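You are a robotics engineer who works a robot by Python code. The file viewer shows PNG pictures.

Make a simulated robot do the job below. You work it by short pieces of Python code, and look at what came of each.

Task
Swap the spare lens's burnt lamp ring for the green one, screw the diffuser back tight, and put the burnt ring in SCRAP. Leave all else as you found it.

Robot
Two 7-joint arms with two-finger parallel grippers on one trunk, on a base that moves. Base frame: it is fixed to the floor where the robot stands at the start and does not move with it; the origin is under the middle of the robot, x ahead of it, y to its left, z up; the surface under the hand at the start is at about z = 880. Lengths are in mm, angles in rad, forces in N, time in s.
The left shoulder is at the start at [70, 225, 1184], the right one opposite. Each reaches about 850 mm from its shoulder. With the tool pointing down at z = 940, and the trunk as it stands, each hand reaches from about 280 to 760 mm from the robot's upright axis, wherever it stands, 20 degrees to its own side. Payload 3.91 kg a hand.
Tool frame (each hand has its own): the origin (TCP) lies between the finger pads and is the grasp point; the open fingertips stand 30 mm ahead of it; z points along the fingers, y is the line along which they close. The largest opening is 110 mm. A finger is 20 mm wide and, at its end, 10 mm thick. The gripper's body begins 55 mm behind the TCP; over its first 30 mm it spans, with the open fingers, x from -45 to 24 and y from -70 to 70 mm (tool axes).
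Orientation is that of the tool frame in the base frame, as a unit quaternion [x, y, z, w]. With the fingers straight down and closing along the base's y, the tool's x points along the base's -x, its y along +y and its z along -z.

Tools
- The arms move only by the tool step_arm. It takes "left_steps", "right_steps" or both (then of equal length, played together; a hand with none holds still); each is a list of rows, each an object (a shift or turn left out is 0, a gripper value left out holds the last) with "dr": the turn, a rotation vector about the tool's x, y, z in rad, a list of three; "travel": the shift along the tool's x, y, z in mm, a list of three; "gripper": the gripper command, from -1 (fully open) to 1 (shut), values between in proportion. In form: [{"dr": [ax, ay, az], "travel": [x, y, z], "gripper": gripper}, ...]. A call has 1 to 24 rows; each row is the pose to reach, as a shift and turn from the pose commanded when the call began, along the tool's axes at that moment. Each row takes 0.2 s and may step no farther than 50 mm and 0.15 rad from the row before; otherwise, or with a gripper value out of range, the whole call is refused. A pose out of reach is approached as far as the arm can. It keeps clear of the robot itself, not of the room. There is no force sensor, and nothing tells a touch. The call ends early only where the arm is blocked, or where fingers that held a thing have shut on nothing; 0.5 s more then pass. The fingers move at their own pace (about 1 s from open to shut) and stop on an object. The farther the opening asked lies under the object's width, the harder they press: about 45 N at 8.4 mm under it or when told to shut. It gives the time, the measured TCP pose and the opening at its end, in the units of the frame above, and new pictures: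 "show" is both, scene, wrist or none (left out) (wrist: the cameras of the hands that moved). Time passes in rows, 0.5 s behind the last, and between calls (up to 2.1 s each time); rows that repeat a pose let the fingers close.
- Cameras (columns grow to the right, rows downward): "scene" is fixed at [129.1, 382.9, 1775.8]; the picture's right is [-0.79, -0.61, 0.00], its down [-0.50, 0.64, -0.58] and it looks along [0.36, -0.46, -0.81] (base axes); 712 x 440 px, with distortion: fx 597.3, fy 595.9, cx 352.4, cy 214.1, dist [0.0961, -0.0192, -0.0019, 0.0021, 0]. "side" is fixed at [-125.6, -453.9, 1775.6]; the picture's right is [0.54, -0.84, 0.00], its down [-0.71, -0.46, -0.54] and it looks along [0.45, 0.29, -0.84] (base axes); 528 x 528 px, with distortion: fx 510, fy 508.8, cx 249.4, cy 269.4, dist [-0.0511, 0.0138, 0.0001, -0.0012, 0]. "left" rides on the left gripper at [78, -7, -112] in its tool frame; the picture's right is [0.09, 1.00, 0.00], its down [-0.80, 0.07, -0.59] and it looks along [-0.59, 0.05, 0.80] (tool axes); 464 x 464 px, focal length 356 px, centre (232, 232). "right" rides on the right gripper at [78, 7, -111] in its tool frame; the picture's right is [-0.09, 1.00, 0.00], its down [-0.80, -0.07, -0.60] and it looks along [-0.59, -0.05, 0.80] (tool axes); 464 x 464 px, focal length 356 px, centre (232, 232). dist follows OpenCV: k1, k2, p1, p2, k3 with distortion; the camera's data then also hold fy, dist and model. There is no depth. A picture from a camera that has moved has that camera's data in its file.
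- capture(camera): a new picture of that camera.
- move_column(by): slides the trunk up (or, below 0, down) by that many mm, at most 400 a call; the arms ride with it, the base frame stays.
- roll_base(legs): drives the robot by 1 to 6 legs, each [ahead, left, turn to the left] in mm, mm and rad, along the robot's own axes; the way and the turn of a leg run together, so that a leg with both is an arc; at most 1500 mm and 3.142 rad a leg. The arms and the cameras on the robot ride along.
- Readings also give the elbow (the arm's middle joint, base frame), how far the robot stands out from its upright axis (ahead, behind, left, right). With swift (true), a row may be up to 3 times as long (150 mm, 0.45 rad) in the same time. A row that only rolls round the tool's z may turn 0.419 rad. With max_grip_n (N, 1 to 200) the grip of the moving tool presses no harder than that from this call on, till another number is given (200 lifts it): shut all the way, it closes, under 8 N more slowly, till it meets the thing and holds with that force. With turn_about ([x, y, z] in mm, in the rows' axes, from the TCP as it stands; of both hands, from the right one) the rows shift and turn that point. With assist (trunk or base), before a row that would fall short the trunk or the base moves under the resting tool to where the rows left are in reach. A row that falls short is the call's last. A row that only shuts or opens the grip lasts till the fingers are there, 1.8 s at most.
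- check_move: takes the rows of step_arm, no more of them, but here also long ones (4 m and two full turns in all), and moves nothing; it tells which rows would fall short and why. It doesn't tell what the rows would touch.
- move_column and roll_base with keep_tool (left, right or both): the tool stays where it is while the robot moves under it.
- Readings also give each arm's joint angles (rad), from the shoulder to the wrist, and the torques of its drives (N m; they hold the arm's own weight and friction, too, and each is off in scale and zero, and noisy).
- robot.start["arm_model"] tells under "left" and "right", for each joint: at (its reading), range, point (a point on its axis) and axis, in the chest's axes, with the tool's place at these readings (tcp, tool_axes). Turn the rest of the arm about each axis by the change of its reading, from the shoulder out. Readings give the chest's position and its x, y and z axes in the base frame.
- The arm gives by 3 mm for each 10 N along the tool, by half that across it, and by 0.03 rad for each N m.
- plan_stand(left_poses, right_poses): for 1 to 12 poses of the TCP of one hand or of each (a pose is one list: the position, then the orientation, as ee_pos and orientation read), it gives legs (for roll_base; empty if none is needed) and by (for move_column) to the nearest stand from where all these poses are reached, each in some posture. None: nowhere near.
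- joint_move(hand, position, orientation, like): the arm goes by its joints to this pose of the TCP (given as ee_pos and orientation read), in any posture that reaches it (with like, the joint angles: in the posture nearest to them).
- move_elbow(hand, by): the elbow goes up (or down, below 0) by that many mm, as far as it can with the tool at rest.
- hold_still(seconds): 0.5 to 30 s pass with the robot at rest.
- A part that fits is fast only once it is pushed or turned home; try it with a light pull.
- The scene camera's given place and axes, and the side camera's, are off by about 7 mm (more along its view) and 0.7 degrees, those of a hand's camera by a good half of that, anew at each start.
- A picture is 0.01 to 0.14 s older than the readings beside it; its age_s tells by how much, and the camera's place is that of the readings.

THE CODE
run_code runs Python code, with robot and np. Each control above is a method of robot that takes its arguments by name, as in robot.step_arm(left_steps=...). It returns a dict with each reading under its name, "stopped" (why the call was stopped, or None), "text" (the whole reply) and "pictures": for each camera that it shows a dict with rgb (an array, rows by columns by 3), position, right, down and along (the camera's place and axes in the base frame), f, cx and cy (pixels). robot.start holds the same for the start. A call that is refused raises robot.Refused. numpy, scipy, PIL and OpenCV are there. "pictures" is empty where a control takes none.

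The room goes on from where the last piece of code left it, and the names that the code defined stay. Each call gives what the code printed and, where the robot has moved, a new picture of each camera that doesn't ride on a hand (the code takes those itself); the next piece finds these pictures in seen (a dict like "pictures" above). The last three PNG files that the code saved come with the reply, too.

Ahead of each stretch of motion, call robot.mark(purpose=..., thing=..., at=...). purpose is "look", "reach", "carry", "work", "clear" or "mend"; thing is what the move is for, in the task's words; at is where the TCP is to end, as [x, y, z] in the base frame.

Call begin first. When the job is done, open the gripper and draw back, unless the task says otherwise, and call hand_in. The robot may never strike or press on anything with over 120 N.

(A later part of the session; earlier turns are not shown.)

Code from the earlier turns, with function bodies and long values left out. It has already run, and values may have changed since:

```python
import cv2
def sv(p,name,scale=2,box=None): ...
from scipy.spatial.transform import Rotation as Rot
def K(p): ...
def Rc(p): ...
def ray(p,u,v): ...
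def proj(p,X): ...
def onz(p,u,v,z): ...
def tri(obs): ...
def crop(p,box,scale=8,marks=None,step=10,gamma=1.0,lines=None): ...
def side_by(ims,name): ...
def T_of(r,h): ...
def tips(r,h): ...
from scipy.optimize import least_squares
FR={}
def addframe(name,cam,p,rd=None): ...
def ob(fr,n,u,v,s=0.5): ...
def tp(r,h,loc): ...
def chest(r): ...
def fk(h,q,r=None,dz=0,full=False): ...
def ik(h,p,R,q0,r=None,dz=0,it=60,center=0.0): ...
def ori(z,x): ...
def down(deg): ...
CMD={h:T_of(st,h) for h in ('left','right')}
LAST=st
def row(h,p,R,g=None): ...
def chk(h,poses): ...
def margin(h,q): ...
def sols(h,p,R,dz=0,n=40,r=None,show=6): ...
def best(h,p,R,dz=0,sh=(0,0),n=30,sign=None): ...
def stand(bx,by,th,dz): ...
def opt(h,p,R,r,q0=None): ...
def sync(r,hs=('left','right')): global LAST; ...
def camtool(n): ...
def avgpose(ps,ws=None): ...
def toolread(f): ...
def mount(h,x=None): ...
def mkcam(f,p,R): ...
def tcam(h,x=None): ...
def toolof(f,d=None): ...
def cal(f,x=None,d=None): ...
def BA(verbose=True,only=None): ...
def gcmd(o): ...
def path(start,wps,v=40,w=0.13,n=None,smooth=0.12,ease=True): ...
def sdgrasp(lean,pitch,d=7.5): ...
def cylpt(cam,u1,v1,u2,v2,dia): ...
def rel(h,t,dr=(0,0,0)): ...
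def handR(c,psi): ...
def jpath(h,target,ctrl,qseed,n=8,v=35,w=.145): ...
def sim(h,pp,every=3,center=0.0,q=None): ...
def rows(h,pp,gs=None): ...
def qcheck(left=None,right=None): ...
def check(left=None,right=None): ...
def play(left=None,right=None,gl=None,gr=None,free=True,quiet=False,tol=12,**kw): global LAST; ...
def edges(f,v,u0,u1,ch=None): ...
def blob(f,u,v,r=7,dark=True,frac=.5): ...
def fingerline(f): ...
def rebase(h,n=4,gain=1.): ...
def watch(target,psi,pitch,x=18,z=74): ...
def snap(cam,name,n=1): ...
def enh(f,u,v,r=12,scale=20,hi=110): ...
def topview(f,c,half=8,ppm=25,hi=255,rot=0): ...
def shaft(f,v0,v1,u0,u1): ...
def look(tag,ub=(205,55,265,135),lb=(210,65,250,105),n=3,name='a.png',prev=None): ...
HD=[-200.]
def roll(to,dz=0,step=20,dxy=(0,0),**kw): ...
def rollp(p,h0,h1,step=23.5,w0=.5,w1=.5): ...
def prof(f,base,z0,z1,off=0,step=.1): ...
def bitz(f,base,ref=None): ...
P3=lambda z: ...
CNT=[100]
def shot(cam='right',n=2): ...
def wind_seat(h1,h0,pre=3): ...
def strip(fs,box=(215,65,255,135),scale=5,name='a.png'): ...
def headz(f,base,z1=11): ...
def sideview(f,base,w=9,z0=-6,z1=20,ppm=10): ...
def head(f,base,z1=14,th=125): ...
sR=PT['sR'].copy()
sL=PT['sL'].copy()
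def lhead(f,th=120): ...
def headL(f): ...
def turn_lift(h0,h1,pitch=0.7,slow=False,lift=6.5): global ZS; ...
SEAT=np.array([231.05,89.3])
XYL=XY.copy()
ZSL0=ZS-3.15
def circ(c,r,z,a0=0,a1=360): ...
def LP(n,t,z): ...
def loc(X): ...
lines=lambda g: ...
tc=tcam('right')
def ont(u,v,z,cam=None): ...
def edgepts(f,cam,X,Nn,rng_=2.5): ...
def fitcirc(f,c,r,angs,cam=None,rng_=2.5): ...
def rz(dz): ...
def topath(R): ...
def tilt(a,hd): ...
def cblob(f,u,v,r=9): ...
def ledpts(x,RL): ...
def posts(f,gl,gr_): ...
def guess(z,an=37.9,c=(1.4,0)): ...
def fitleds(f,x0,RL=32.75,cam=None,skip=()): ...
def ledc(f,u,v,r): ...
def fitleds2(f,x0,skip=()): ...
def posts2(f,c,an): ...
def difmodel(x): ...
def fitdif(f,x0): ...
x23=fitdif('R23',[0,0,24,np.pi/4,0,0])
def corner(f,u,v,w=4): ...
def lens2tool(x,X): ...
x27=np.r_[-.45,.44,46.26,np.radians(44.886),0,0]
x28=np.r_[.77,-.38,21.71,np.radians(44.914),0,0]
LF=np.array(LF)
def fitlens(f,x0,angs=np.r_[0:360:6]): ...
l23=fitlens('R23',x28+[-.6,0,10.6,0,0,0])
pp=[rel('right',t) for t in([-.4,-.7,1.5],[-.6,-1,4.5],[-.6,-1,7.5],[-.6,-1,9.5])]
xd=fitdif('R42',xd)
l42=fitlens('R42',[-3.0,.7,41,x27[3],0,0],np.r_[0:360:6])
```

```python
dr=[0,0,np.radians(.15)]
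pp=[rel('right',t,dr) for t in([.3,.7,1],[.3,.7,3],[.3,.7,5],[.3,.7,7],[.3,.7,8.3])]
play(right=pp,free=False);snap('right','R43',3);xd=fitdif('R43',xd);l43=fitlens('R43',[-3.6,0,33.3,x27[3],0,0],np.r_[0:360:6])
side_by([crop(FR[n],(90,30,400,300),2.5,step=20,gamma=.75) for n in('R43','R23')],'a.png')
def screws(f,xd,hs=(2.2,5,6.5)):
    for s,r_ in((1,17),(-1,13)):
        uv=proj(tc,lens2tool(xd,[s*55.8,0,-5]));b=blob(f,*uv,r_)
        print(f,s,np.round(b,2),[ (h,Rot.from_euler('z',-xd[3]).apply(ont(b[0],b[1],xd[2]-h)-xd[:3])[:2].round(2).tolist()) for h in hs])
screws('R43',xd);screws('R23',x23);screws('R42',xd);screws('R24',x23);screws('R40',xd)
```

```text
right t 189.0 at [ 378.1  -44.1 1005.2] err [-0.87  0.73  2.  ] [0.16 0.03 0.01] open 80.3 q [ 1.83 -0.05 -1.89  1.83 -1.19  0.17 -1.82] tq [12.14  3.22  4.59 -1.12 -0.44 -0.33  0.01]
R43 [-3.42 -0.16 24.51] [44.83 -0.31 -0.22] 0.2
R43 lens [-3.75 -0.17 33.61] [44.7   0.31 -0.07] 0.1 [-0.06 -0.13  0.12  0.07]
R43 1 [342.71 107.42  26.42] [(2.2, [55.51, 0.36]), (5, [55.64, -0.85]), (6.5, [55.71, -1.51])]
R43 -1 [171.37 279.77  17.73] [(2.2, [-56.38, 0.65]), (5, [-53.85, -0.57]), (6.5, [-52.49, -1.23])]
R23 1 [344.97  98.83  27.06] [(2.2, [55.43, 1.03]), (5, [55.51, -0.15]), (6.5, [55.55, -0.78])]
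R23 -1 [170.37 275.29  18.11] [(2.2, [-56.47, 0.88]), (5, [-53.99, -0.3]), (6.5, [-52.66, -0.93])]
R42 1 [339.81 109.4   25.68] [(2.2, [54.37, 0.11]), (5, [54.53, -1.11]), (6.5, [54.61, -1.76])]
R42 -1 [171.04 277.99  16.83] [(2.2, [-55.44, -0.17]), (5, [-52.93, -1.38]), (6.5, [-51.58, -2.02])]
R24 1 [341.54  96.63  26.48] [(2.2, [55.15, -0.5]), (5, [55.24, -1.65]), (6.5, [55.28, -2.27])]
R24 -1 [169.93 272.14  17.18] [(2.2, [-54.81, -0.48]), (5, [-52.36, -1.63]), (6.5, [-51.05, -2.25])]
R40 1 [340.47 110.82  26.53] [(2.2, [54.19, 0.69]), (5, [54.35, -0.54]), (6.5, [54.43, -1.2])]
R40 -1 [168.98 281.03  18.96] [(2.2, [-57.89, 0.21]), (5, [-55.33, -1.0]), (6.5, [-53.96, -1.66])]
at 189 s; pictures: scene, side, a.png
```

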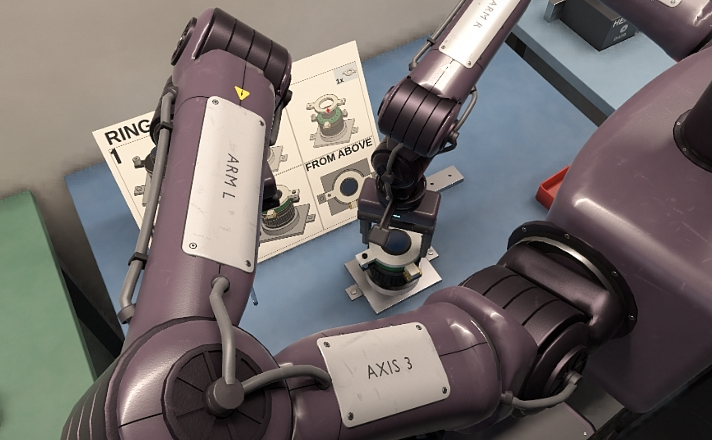

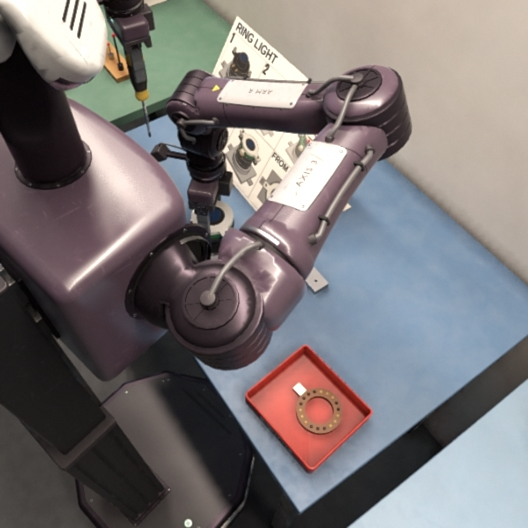

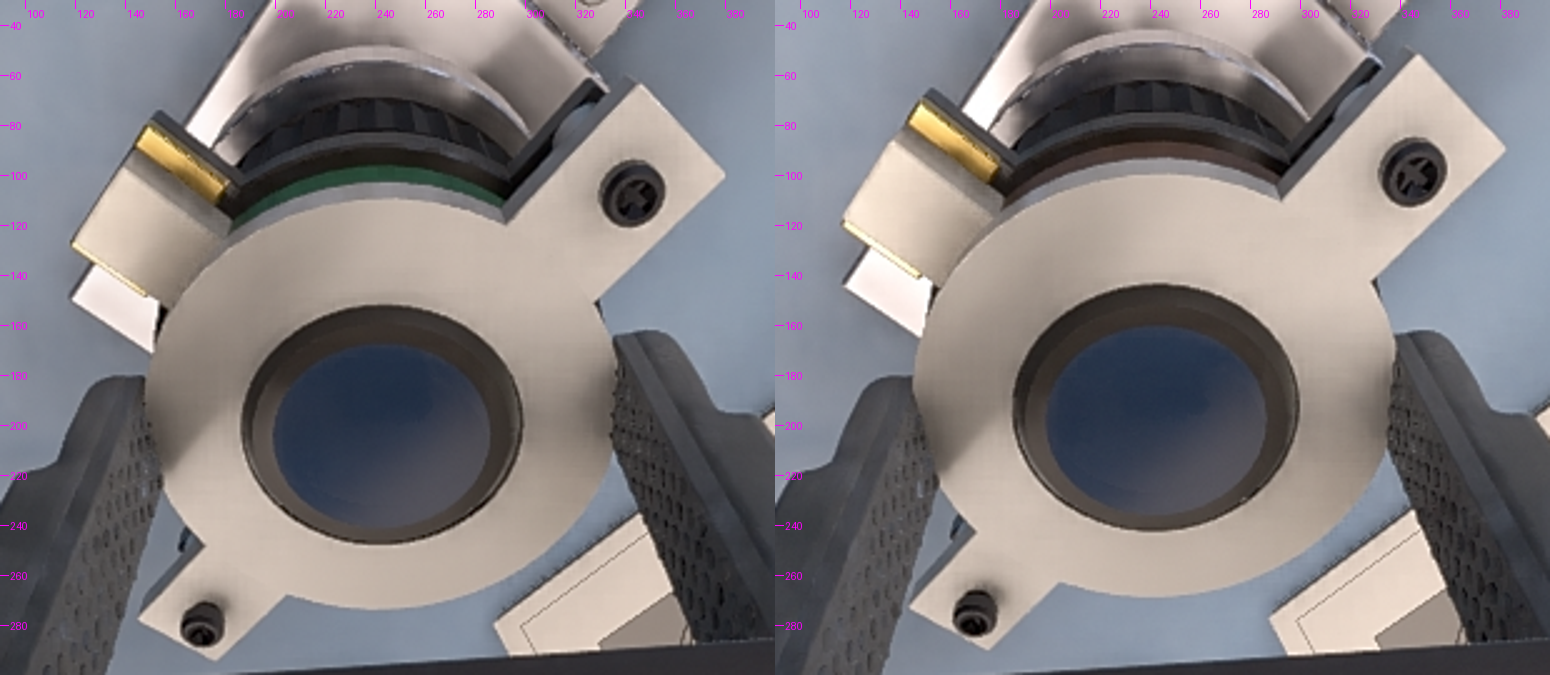

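```python
robot.mark(purpose='clear',thing='diffuser',at=[352,-165,994])
up=rel('right',[0,0,-1.])
play(right=[up,up],gr=[None,102],free=False);snap('right','R44',5);xd=fitdif('R44',xd);l44=fitlens('R44',l43);screws('R44',xd)
def crossdir(f,cam,c,hi=None):
    im=np.asarray(FR[f]['rgb'],np.float32).mean(2);an=np.radians(np.arange(0,360,5));best=None
    for dx in np.arange(-1.2,1.21,.2):
      for dy in np.arange(-1.2,1.21,.2):
        X=np.concatenate([np.c_[r*np.cos(an),r*np.sin(an),0*an] for r in(1.6,2.1,2.5)])+c+[dx,dy,0];uv=proj(cam,X).astype(np.float32)-.5
        v=cv2.remap(im,uv[None,:,0],uv[None,:,1],cv2.INTER_LINEAR)[0].reshape(3,-1).mean(0);z=(v*np.exp(4j*an)).mean()
        if best is None or abs(z)>best[0]:best=(abs(z),np.degrees(np.angle(z))/4,dx,dy)
    return np.round(best,1)
p,R=toolof('R44');g=cal('R44');hs=[]
for s,r_ in((1,17),(-1,13)):
    b=blob('R44',*proj(tc,lens2tool(xd,[s*55.8,0,-5])),r_);c=p+R.apply(ont(b[0],b[1],xd[2]-4));hs.append(c);print(c,crossdir('R44',g,c+[0,0,.5]))
side_by([topview('R44',c+[0,0,1.5],7,30,130) for c in hs],'a.png')
```

```text
right t 190.1 at [ 378.7  -45.6 1003.4] err [-0.27 -0.77 -0.8 ] [-0.06 -0.09 -0.09] open 102.4 q [ 1.83 -0.05 -1.89  1.83 -1.19  0.17 -1.82] tq [13.98  2.23  7.21 -1.56 -0.01  0.02 -0.03]
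R44 [-2.49  0.11 23.23] [44.92 -0.31 -0.47] 0.17
R44 lens [-2.65  0.02 31.96] [44.66  0.2  -0.03] 0.11 [-0.21 -0.23  0.27  0.16]
R44 1 [344.64 105.78  26.87] [(2.2, [55.54, 0.27]), (5, [55.65, -0.95]), (6.5, [55.71, -1.61])]
R44 -1 [170.82 280.43  17.89] [(2.2, [-56.62, 0.7]), (5, [-54.08, -0.53]), (6.5, [-52.72, -1.19])]
[401.36   3.46 983.52] [  4.  -36.5  -1.2   1. ]
[358.34 -98.42 983.64] [  5.6 -23.8  -1.2   1.2]
at 190 s; pictures: scene, side, a.png
```

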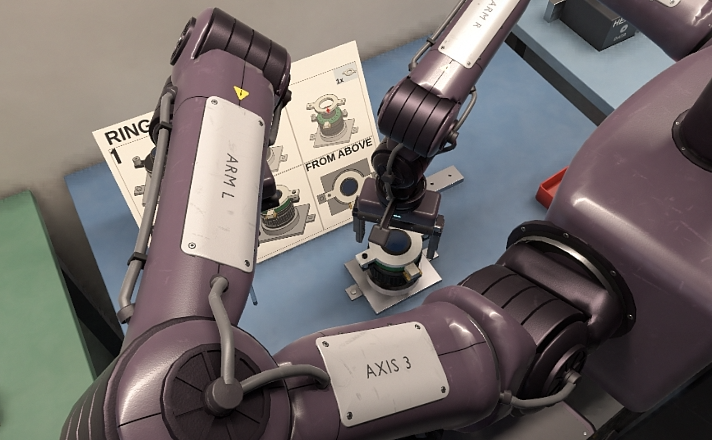

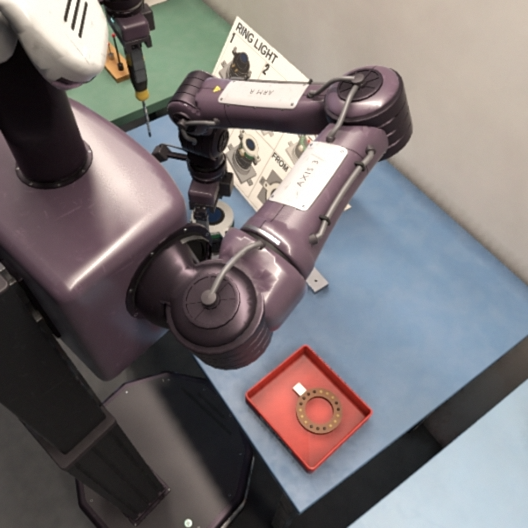

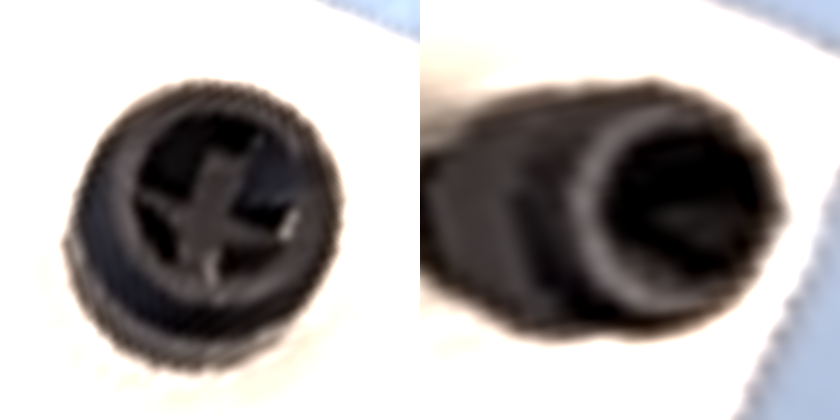

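```python
W=watch(sR,80,12,x=2,z=66);p0,R0_=CMD['right']
ppR=path(CMD['right'],[(p0+[0,0,36],R0_),([370,-90,1066],watch(sR,103,73)[1]),([350,-168,1040],watch(sR,86,33)[1]),W],v=30,w=.125,smooth=.06)
XY=XYL+[0,.3];ZS=ZSL0+2.8;print(XY,ZS,ZSL0)
tl_=P3(ZS+8)
ppL=[CMD['left']]*7+path(CMD['left'],[(tl_+[6,16,14],down(159)),(tl_+[0,0,5],down(160))],v=26)+[(tl_+[0,0,2],down(160)),(tl_,down(160))]
print(len(ppR),len(ppL))
if check(left=ppL,right=ppR):
    robot.mark(purpose='reach',thing='diffuser screw',at=P3(ZS).tolist())
    play(left=ppL,right=ppR,gr=[None]*4+[84])
    snap('left','L45',3);snap('right','R45',3);g=cal('R45');uL=proj(g,sL);uR=proj(g,sR);print(uL,uR,lhead('L45'))
    BL=(uL[0]-22,uL[1]-40,uL[0]+22,uL[1]+16);BR=(uR[0]-28,uR[1]-50,uR[0]+28,uR[1]+25)
    side_by([crop(FR['L45'],(210,65,250,105),10),crop(FR['R45'],BL,10,gamma=.75),crop(FR['R45'],BR,8,gamma=.6)],'a.png');crop(FR['R45'],(0,0,464,320),2.5,step=50,gamma=.8).save('b.png')
```

```text
[400.32   4.48] 1170.4640109381278 1167.6640109381278
15 18
check: every row is in reach
left t 194.8 at [ 401.9    4.2 1178.1] err [ 1.58 -0.28 -0.36] [ 0.09 -0.13 -0.28] open 28.2 q [ 2.56  0.65 -2.08  2.29 -1.18  0.66  2.95] tq [ 6.78 -2.34  5.83 -3.38 -0.03 -0.18  0.02]
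right t 194.8 at [ 345.5 -164.3  992.6] err [-0.65 -1.2  -0.49] [0.04 0.22 0.06] open 84.4 q [ 1.09  1.2  -1.93  2.12 -0.01  0.52 -2.39] tq [ 8.6   3.06  5.62  4.7   1.3   0.67 -0.02]
[269.65  58.88] [240.8 152. ] [231.38  86.56]
at 195 s; pictures: scene, side, a.png, b.png
```

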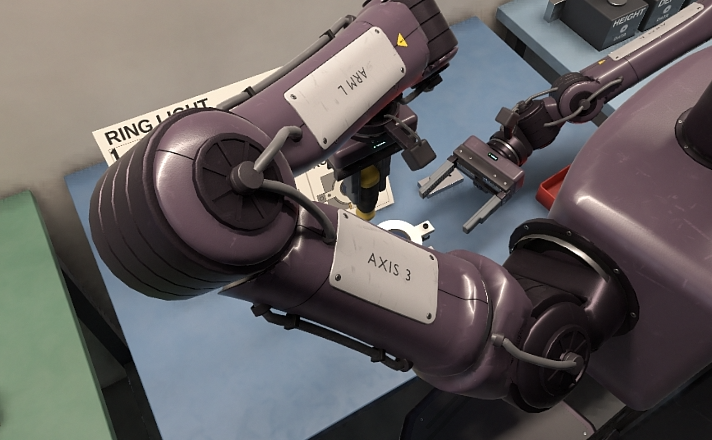

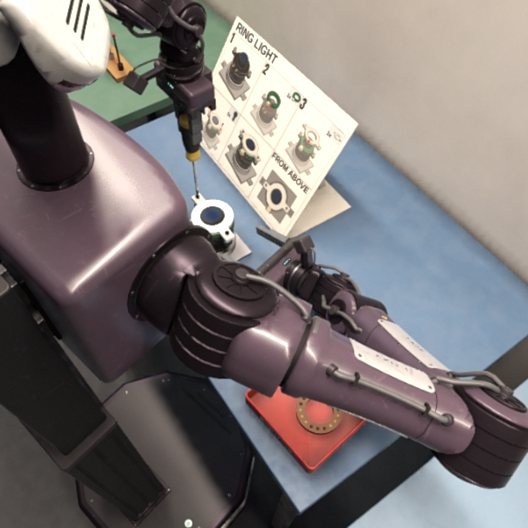

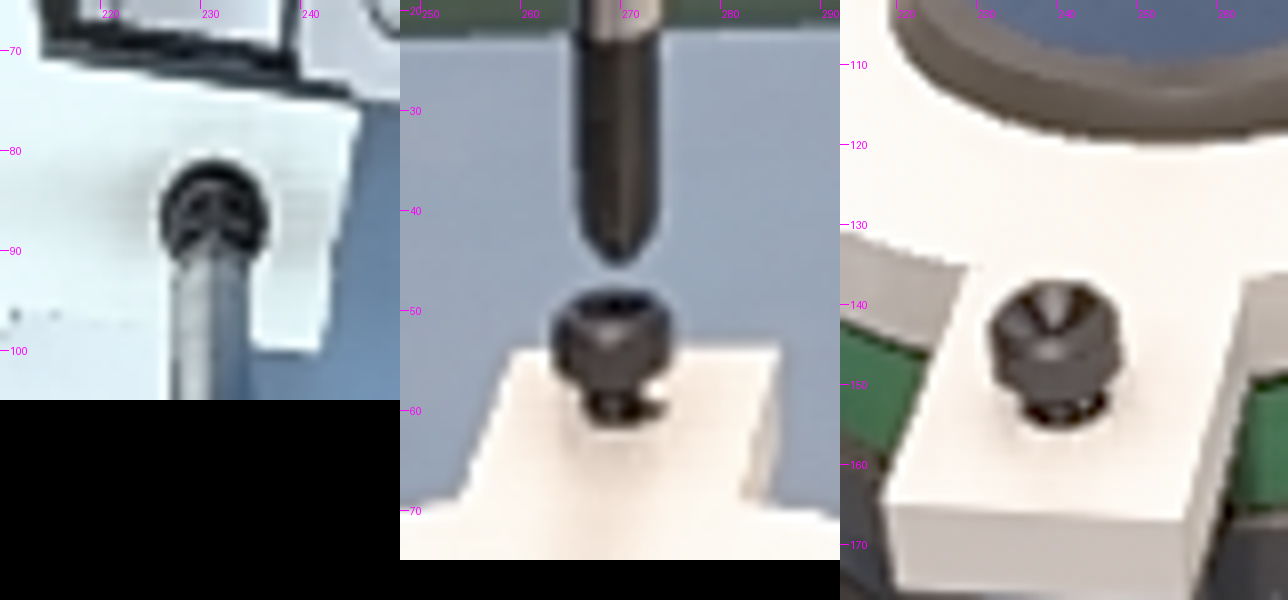

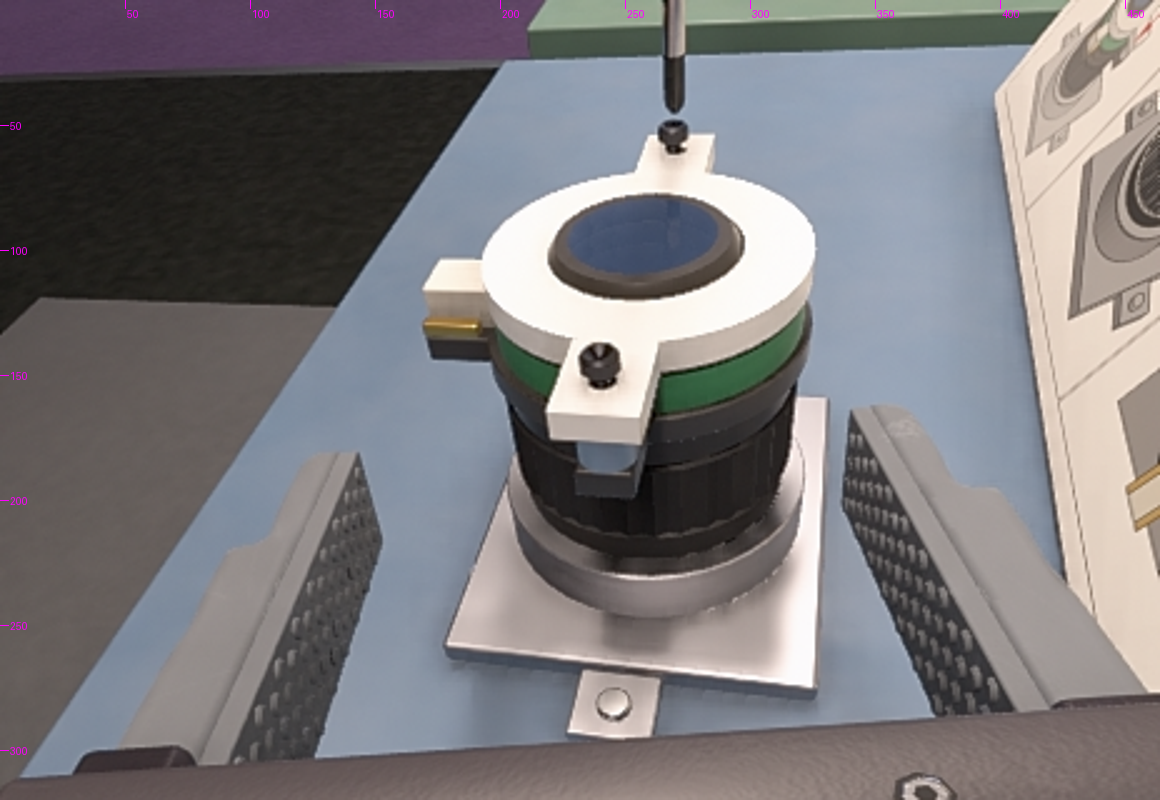

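```python
def reg(f,ref='R45',box=(160,95,335,135)):
    a=np.asarray(FR[ref]['rgb'],np.float32).mean(2);b=np.asarray(FR[f]['rgb'],np.float32)
    M=np.eye(2,3,dtype=np.float32);mask=np.zeros(a.shape,np.uint8);mask[66:200,160:215]=1;mask[66:200,285:335]=1
    _,M=cv2.findTransformECC(a,b.mean(2),M,cv2.MOTION_TRANSLATION,(3,50,1e-5),mask,3)
    g=dict(FR[f]);g['rgb']=np.clip(cv2.warpAffine(b,M,(464,464),flags=cv2.INTER_CUBIC|cv2.WARP_INVERSE_MAP),0,255);g['tool']=toolof(ref);FR[f+'r']=g;return f+'r'
def state(base,tag=''):
    f=reg(shot('right',3));l=shot('left');h=head(f,base,9,105)
    print(tag,'hd',HD[0],'head',h,'bit',bitz(f,base),'L',lhead(l),'tq7',LAST['left_joint torques'][6],'z',LAST['left_ee_pos'][2],'cmdz',round(CMD['left'][0][2],1),'t',LAST['clock']);return f,h,lhead(l)
print(head('R45',sL,9,105),head('R45',sR,9,105))
robot.mark(purpose='work',thing='diffuser screw',at=P3(ZSL0).tolist())
HD[0]=160
play(left=[(P3(ZS+z),down(160)) for z in(4.5,1.5,-2.5)],free=False,quiet=True)
fs=[];f,h,lh=state(sL,'seat');fs.append(f)
if np.linalg.norm(lh-SEAT)<.8:
    play(left=rollp(CMD['left'][0],160,-110),free=False,quiet=True);HD[0]=-110
    fs.append(state(sL,'turned')[0])
strip(['R45']+fs,BL,10)
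```

```text
(-0.23, 4.11) (-0.1, 4.31)
seat hd 160 head (-0.2, 4.11) bit 17.9 L [231.28  89.33] tq7 -0.03 z 1172.5 cmdz 1168.0 t 195.6
turned hd -110 head (-0.25, 3.69) bit 17.4 L [231.32  89.25] tq7 -0.15 z 1170.5 cmdz 1168.0 t 198.7
at 199 s; pictures: scene, side, a.png
```

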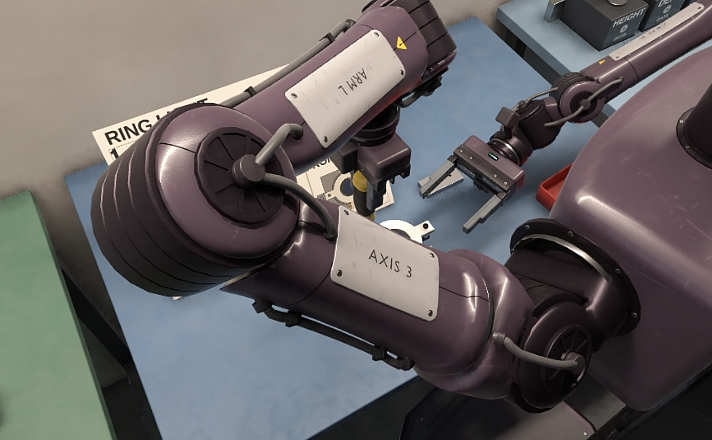

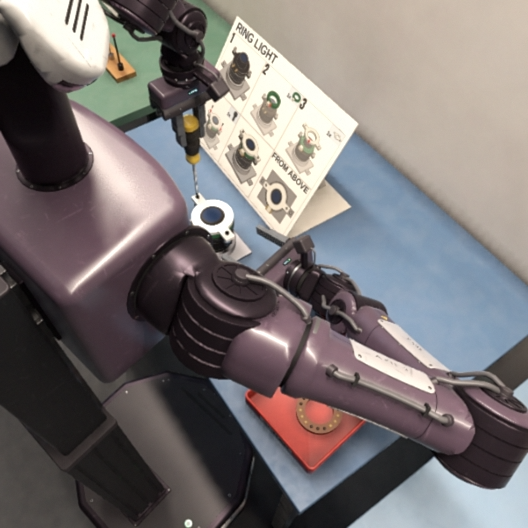

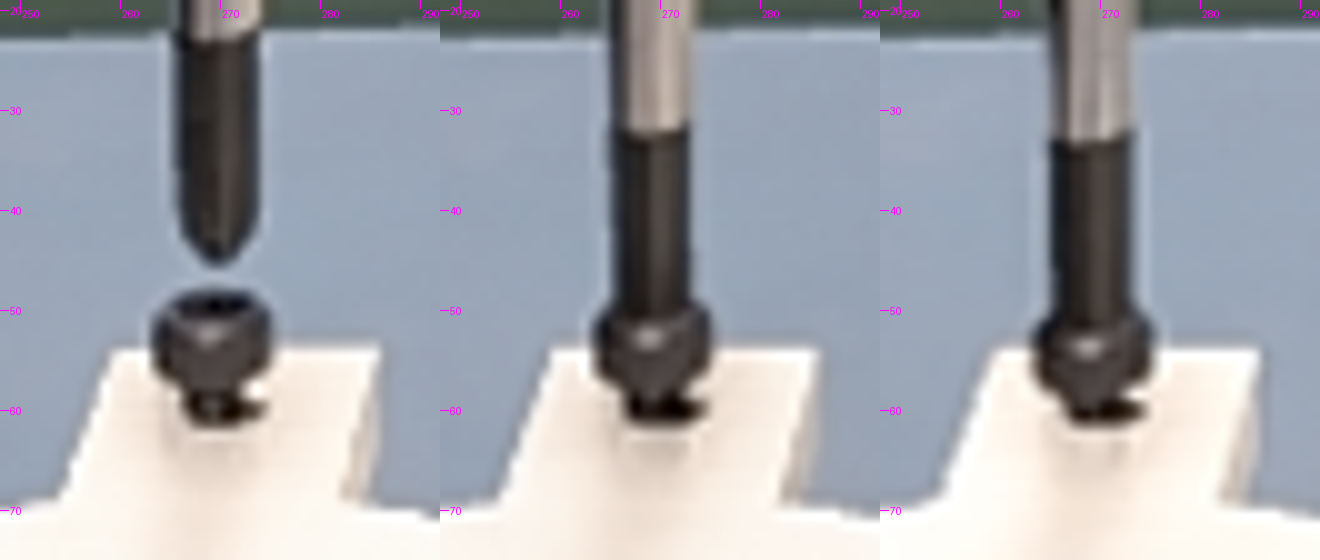

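```python
def rewind(h1,pre=3,lift=6.5):
    h0=HD[0]
    pp=[(P3(ZS+1),down(h0)),(P3(ZS+lift),down(h0))]+rollp(P3(ZS+lift),h0,h1,w0=.2,w1=.3)+[(P3(ZS+1.5),down(h1)),(P3(ZS-pre),down(h1))]
    play(left=pp,free=False,quiet=True);HD[0]=h1
def turn(h1,step=23.5,**kw):
    global ZS
    play(left=rollp(CMD['left'][0],HD[0],h1,step,**kw),free=False,quiet=True);ZS+=.7*(h1-HD[0])/360;HD[0]=h1
ZS-=.3;fs=[]
for i in range(3):
    rewind(160);f,h,lh=state(sL,'seat')
    if np.linalg.norm(lh-SEAT)>.8:fs.append(f);break
    turn(-110);fs.append(state(sL,'turned')[0])
    if LAST['left_joint torques'][6]<-.27:break
strip(fs,BL,10)
```

```text
seat hd 160 head (-0.17, 3.55) bit 17.2 L [231.4   89.06] tq7 -0.01 z 1172.4 cmdz 1167.2 t 202.4
turned hd -110 head (-0.2, 2.9) bit 16.8 L [231.35  89.18] tq7 -0.11 z 1170.9 cmdz 1167.2 t 205.3
seat hd 160 head (-0.14, 2.99) bit 16.8 L [231.45  88.9 ] tq7 0.03 z 1170.6 cmdz 1166.6 t 209.1
turned hd -110 head (-0.17, 2.48) bit 16.3 L [231.47  88.78] tq7 -0.06 z 1171.3 cmdz 1166.6 t 212.1
seat hd 160 head (-0.2, 2.32) bit 16.1 L [231.56  89.34] tq7 -0.02 z 1169.2 cmdz 1166.1 t 215.7
turned hd -110 head (-0.16, 1.83) bit 15.6 L [231.52  89.12] tq7 -0.04 z 1169.8 cmdz 1166.1 t 218.7
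at 219 s; pictures: scene, side, a.png
```

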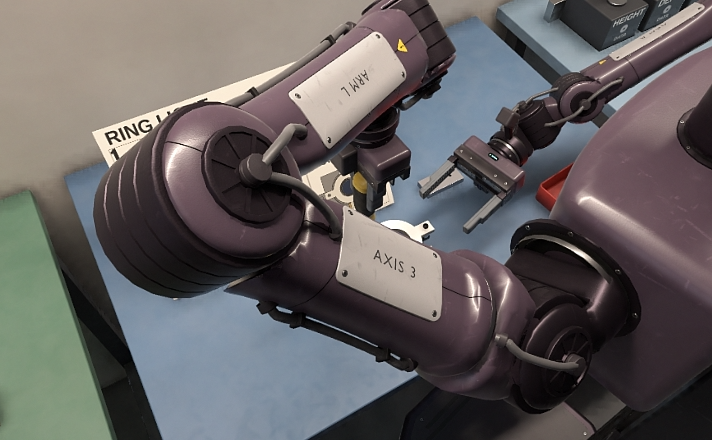

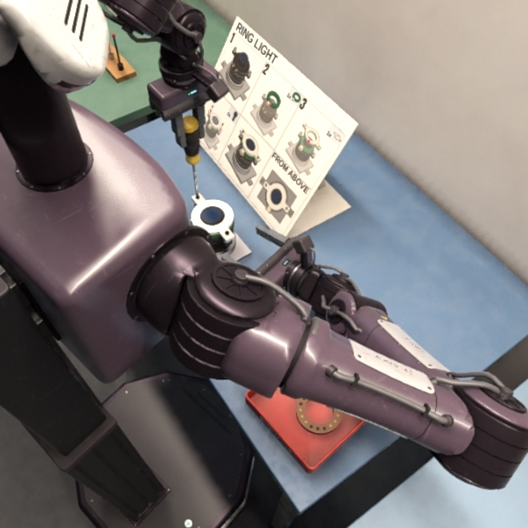

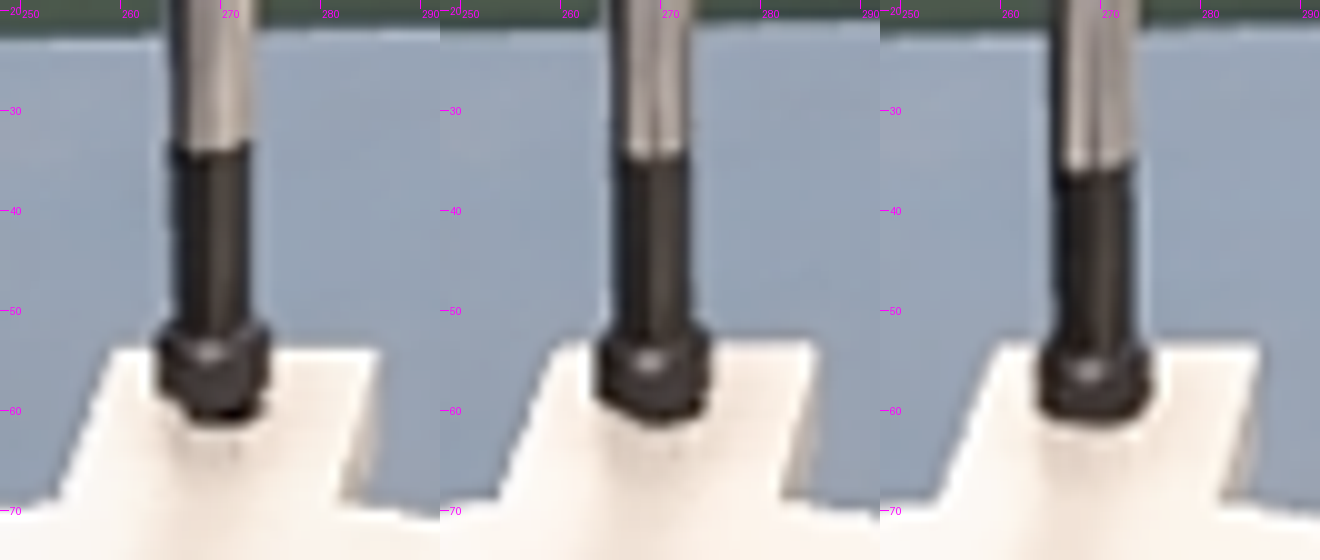

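```python
def lag():
    m=T_of(LAST,'left');return round(float(np.degrees((m[1]*CMD['left'][1].inv()).as_rotvec()[2])),2)
rewind(160,pre=4.5);f,h,lh=state(sL,'seat');fs=[f]
if np.linalg.norm(lh-SEAT)<.9:
    for a in(10,-55,-110):
        turn(a,step=20);fs.append(state(sL,'turned')[0]);print('  lag',lag(),LAST['left_opening'])
        if LAST['left_joint torques'][6]<-.22:break
strip(fs,BL,8)
```

```text
seat hd 160 head (-0.2, 1.91) bit 15.5 L [231.2   89.25] tq7 0.05 z 1168.6 cmdz 1164.1 t 222.4
turned hd 10 head (-0.22, 1.69) bit 15.4 L [231.04  89.06] tq7 -0.09 z 1169.6 cmdz 1164.1 t 224.7
  lag 0.1 28.2
turned hd -55 head (-0.19, 1.44) bit 15.0 L [231.12  89.1 ] tq7 -0.07 z 1169.5 cmdz 1164.1 t 226.4
  lag -0.03 28.2
turned hd -110 head (-0.17, 1.37) bit 14.9 L [231.17  88.96] tq7 -0.04 z 1169.3 cmdz 1164.1 t 227.6
  lag -0.2 28.2
at 228 s; pictures: scene, side, a.png
```

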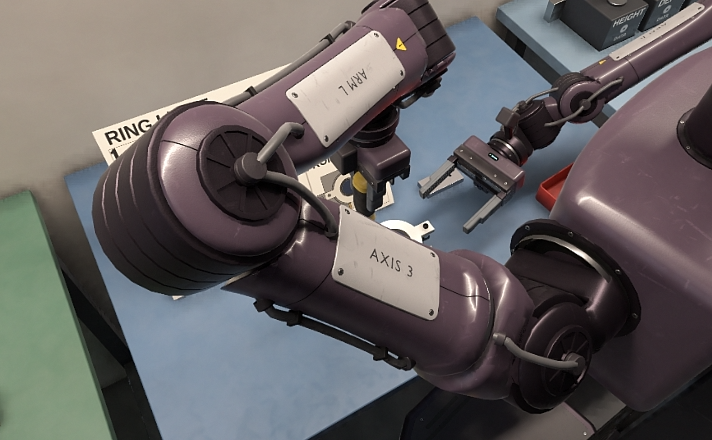

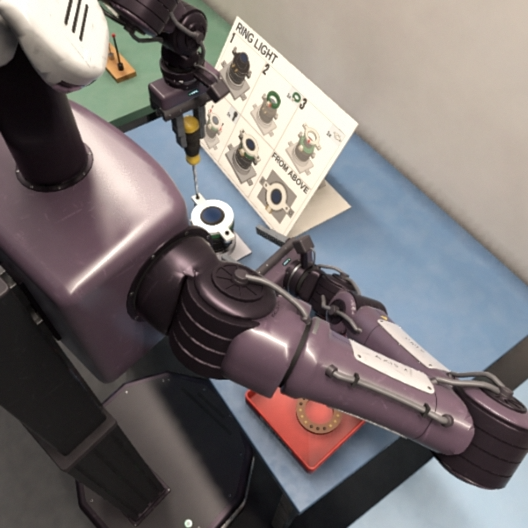

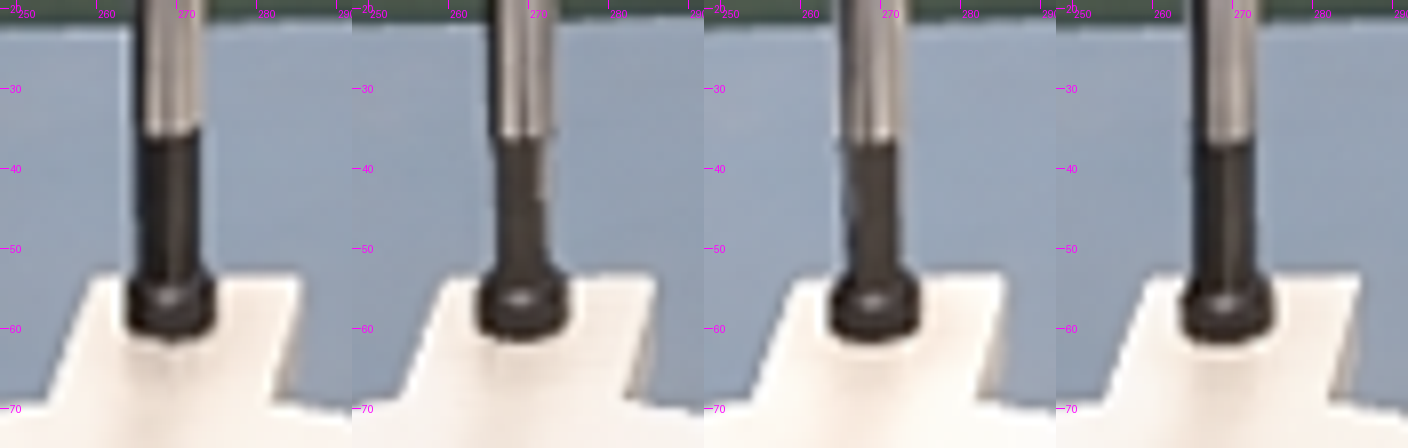

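```python
rewind(70,pre=5);f,h,lh=state(sL,'seat');fs=[f]
if np.linalg.norm(lh-SEAT)<.9:
    for a in range(40,-171,-30):
        turn(a,step=16,w0=1,w1=1);fs.append(state(sL,'turned')[0]);print('  lag',lag(),LAST['left_opening'])
        if LAST['left_joint torques'][6]<-.19 or bitz(fs[-1],sL)>15.5:break
strip(fs[-4:],BL,8)
```

```text
seat hd 70 head (-0.18, 1.22) bit 14.7 L [231.4   88.68] tq7 -0.04 z 1169.3 cmdz 1163.1 t 230.7
turned hd 40 head (-0.31, 1.26) bit 14.8 L [231.36  88.7 ] tq7 -0.05 z 1169.3 cmdz 1163.1 t 231.5
  lag 0.13 28.2
turned hd 10 head (-0.26, 1.26) bit 14.7 L [231.28  88.7 ] tq7 0.02 z 1168.6 cmdz 1163.1 t 232.2
  lag 0.1 28.2
turned hd -20 head (-0.21, 1.22) bit 14.8 L [231.33  88.68] tq7 -0.11 z 1168.5 cmdz 1163.1 t 233.0
  lag -0.04 28.2
turned hd -50 head (-0.17, 1.13) bit 14.6 L [231.3   88.81] tq7 -0.24 z 1168.5 cmdz 1163.1 t 233.8
  lag 0.61 28.2
at 234 s; pictures: scene, side, a.png
```

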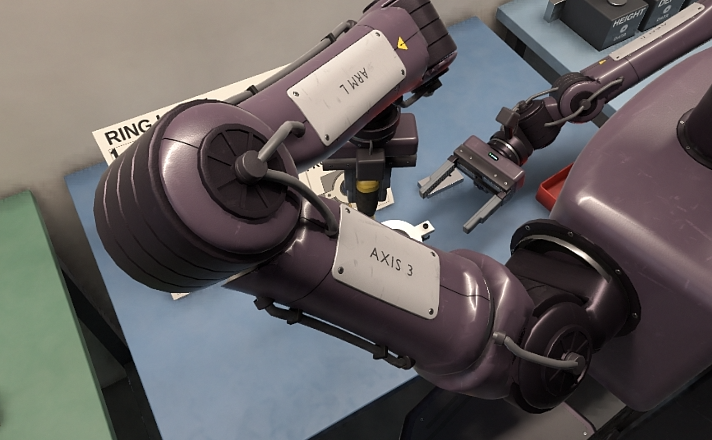

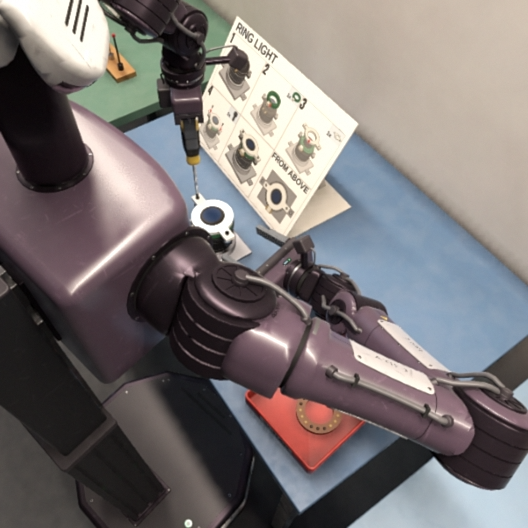

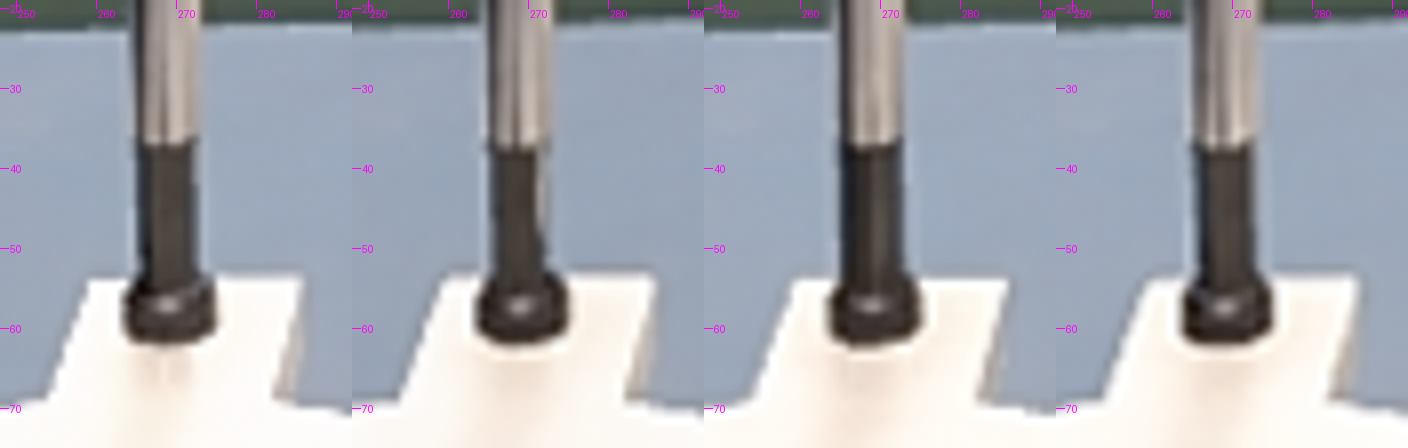

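```python
fs=[];ls=['L%d'%CNT[0]]
for a in(-60,-70):
    turn(a,step=5.1,w0=1,w1=1);fs.append(state(sL,'turned')[0]);ls.append('L%d'%CNT[0]);print('  lag',lag(),LAST['left_opening'],LAST['left_joint torques'])
    if LAST['left_joint torques'][6]<-.55 or bitz(fs[-1],sL)>15.3:break
strip(fs,BL,8);strip(ls,(180,70,285,285),4,'b.png')
```

```text
turned hd -60 head (-0.2, 1.07) bit 14.7 L [231.29  88.93] tq7 -0.45 z 1168.5 cmdz 1163.1 t 234.5
  lag 0.67 28.2 [2.16, -4.32, 3.78, -2.29, 0.64, -0.78, -0.45]
turned hd -70 head (-0.18, 1.23) bit 14.8 L [231.29  88.96] tq7 -0.47 z 1169.0 cmdz 1163.1 t 235.3
  lag 0.87 28.2 [2.97, -4.7, 4.39, -1.92, 0.78, -0.5, -0.47]
at 235 s; pictures: scene, side, a.png, b.png
```

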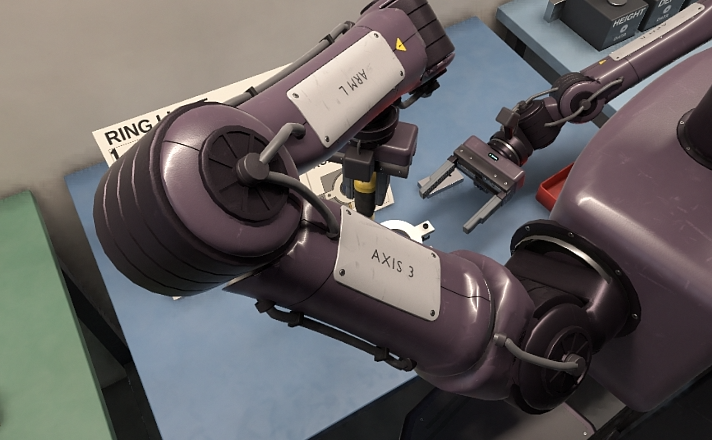

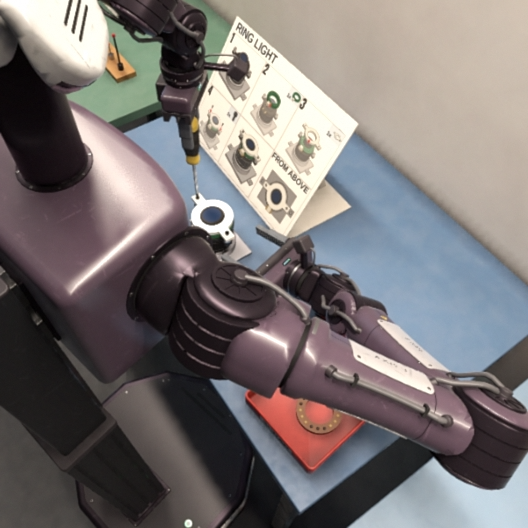

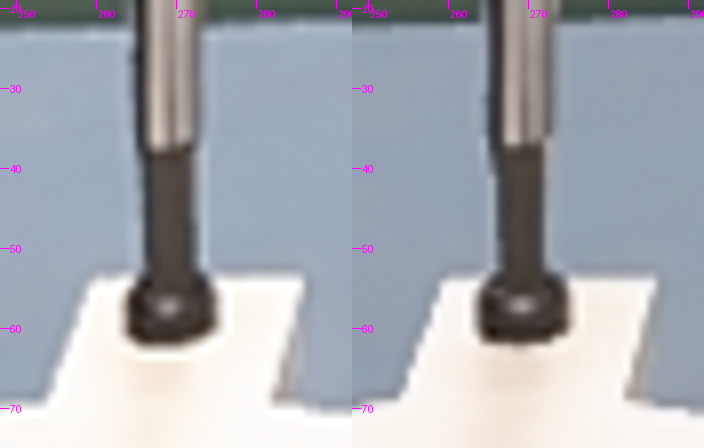

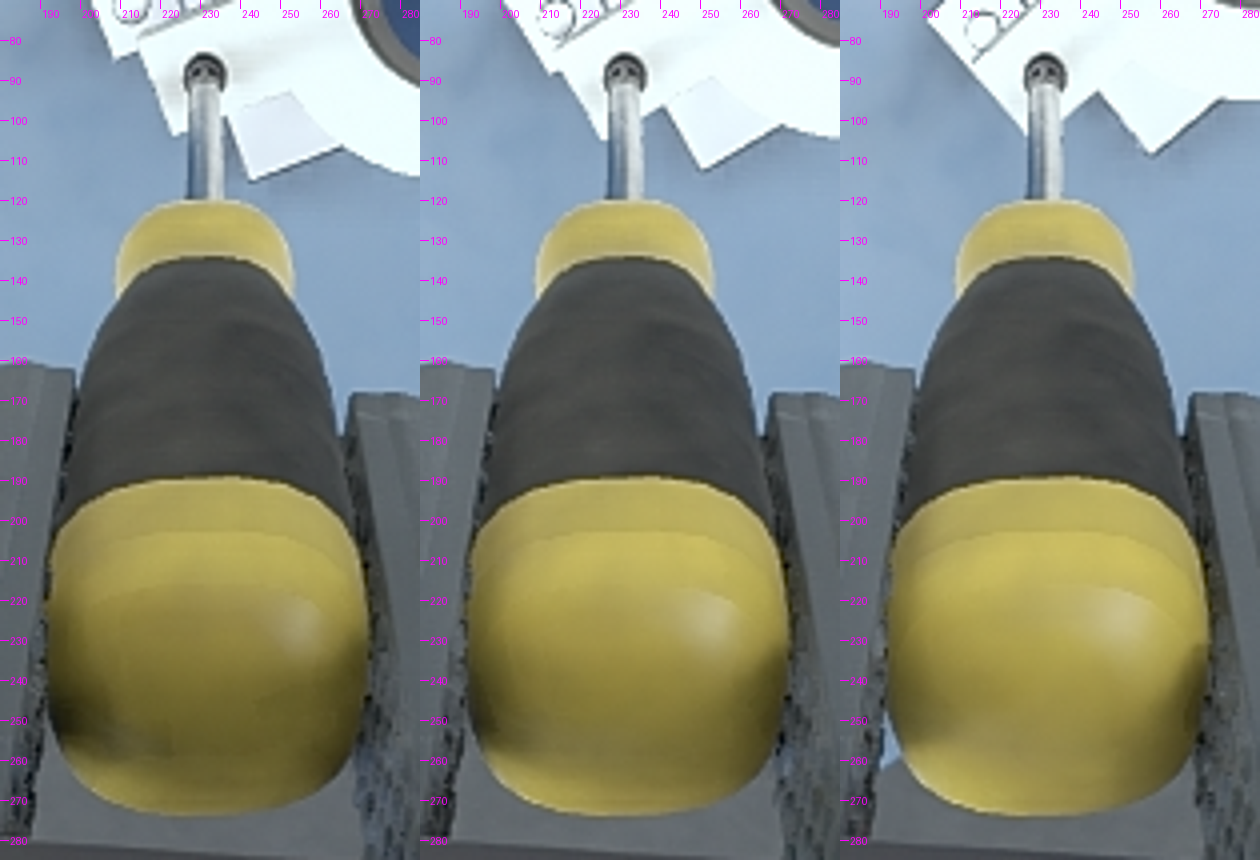

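```python
fs=[];ls=[]
for a in(-80,-90):
    turn(a,step=5.1,w0=1,w1=1);fs.append(state(sL,'turned')[0]);ls.append('L%d'%CNT[0]);print('  lag',lag(),LAST['left_opening'],LAST['left_joint torques'])
    if LAST['left_joint torques'][6]<-.75 or bitz(fs[-1],sL)>15.3:break
strip(fs,BL,8);strip(ls,(180,70,285,285),4,'b.png')
```

```text
turned hd -80 head (-0.07, 1.23) bit 14.8 L [231.29  89.12] tq7 -0.64 z 1167.7 cmdz 1163.1 t 236.2
  lag 1.03 28.2 [3.26, -4.88, 3.73, -1.87, 0.73, -0.79, -0.64]
turned hd -90 head (-0.11, 1.17) bit 14.7 L [231.35  89.11] tq7 -0.78 z 1167.7 cmdz 1163.1 t 236.9
  lag 1.13 28.2 [3.91, -4.92, 4.11, -2.08, 0.65, -0.92, -0.78]
at 237 s; pictures: scene, side, a.png, b.png
```

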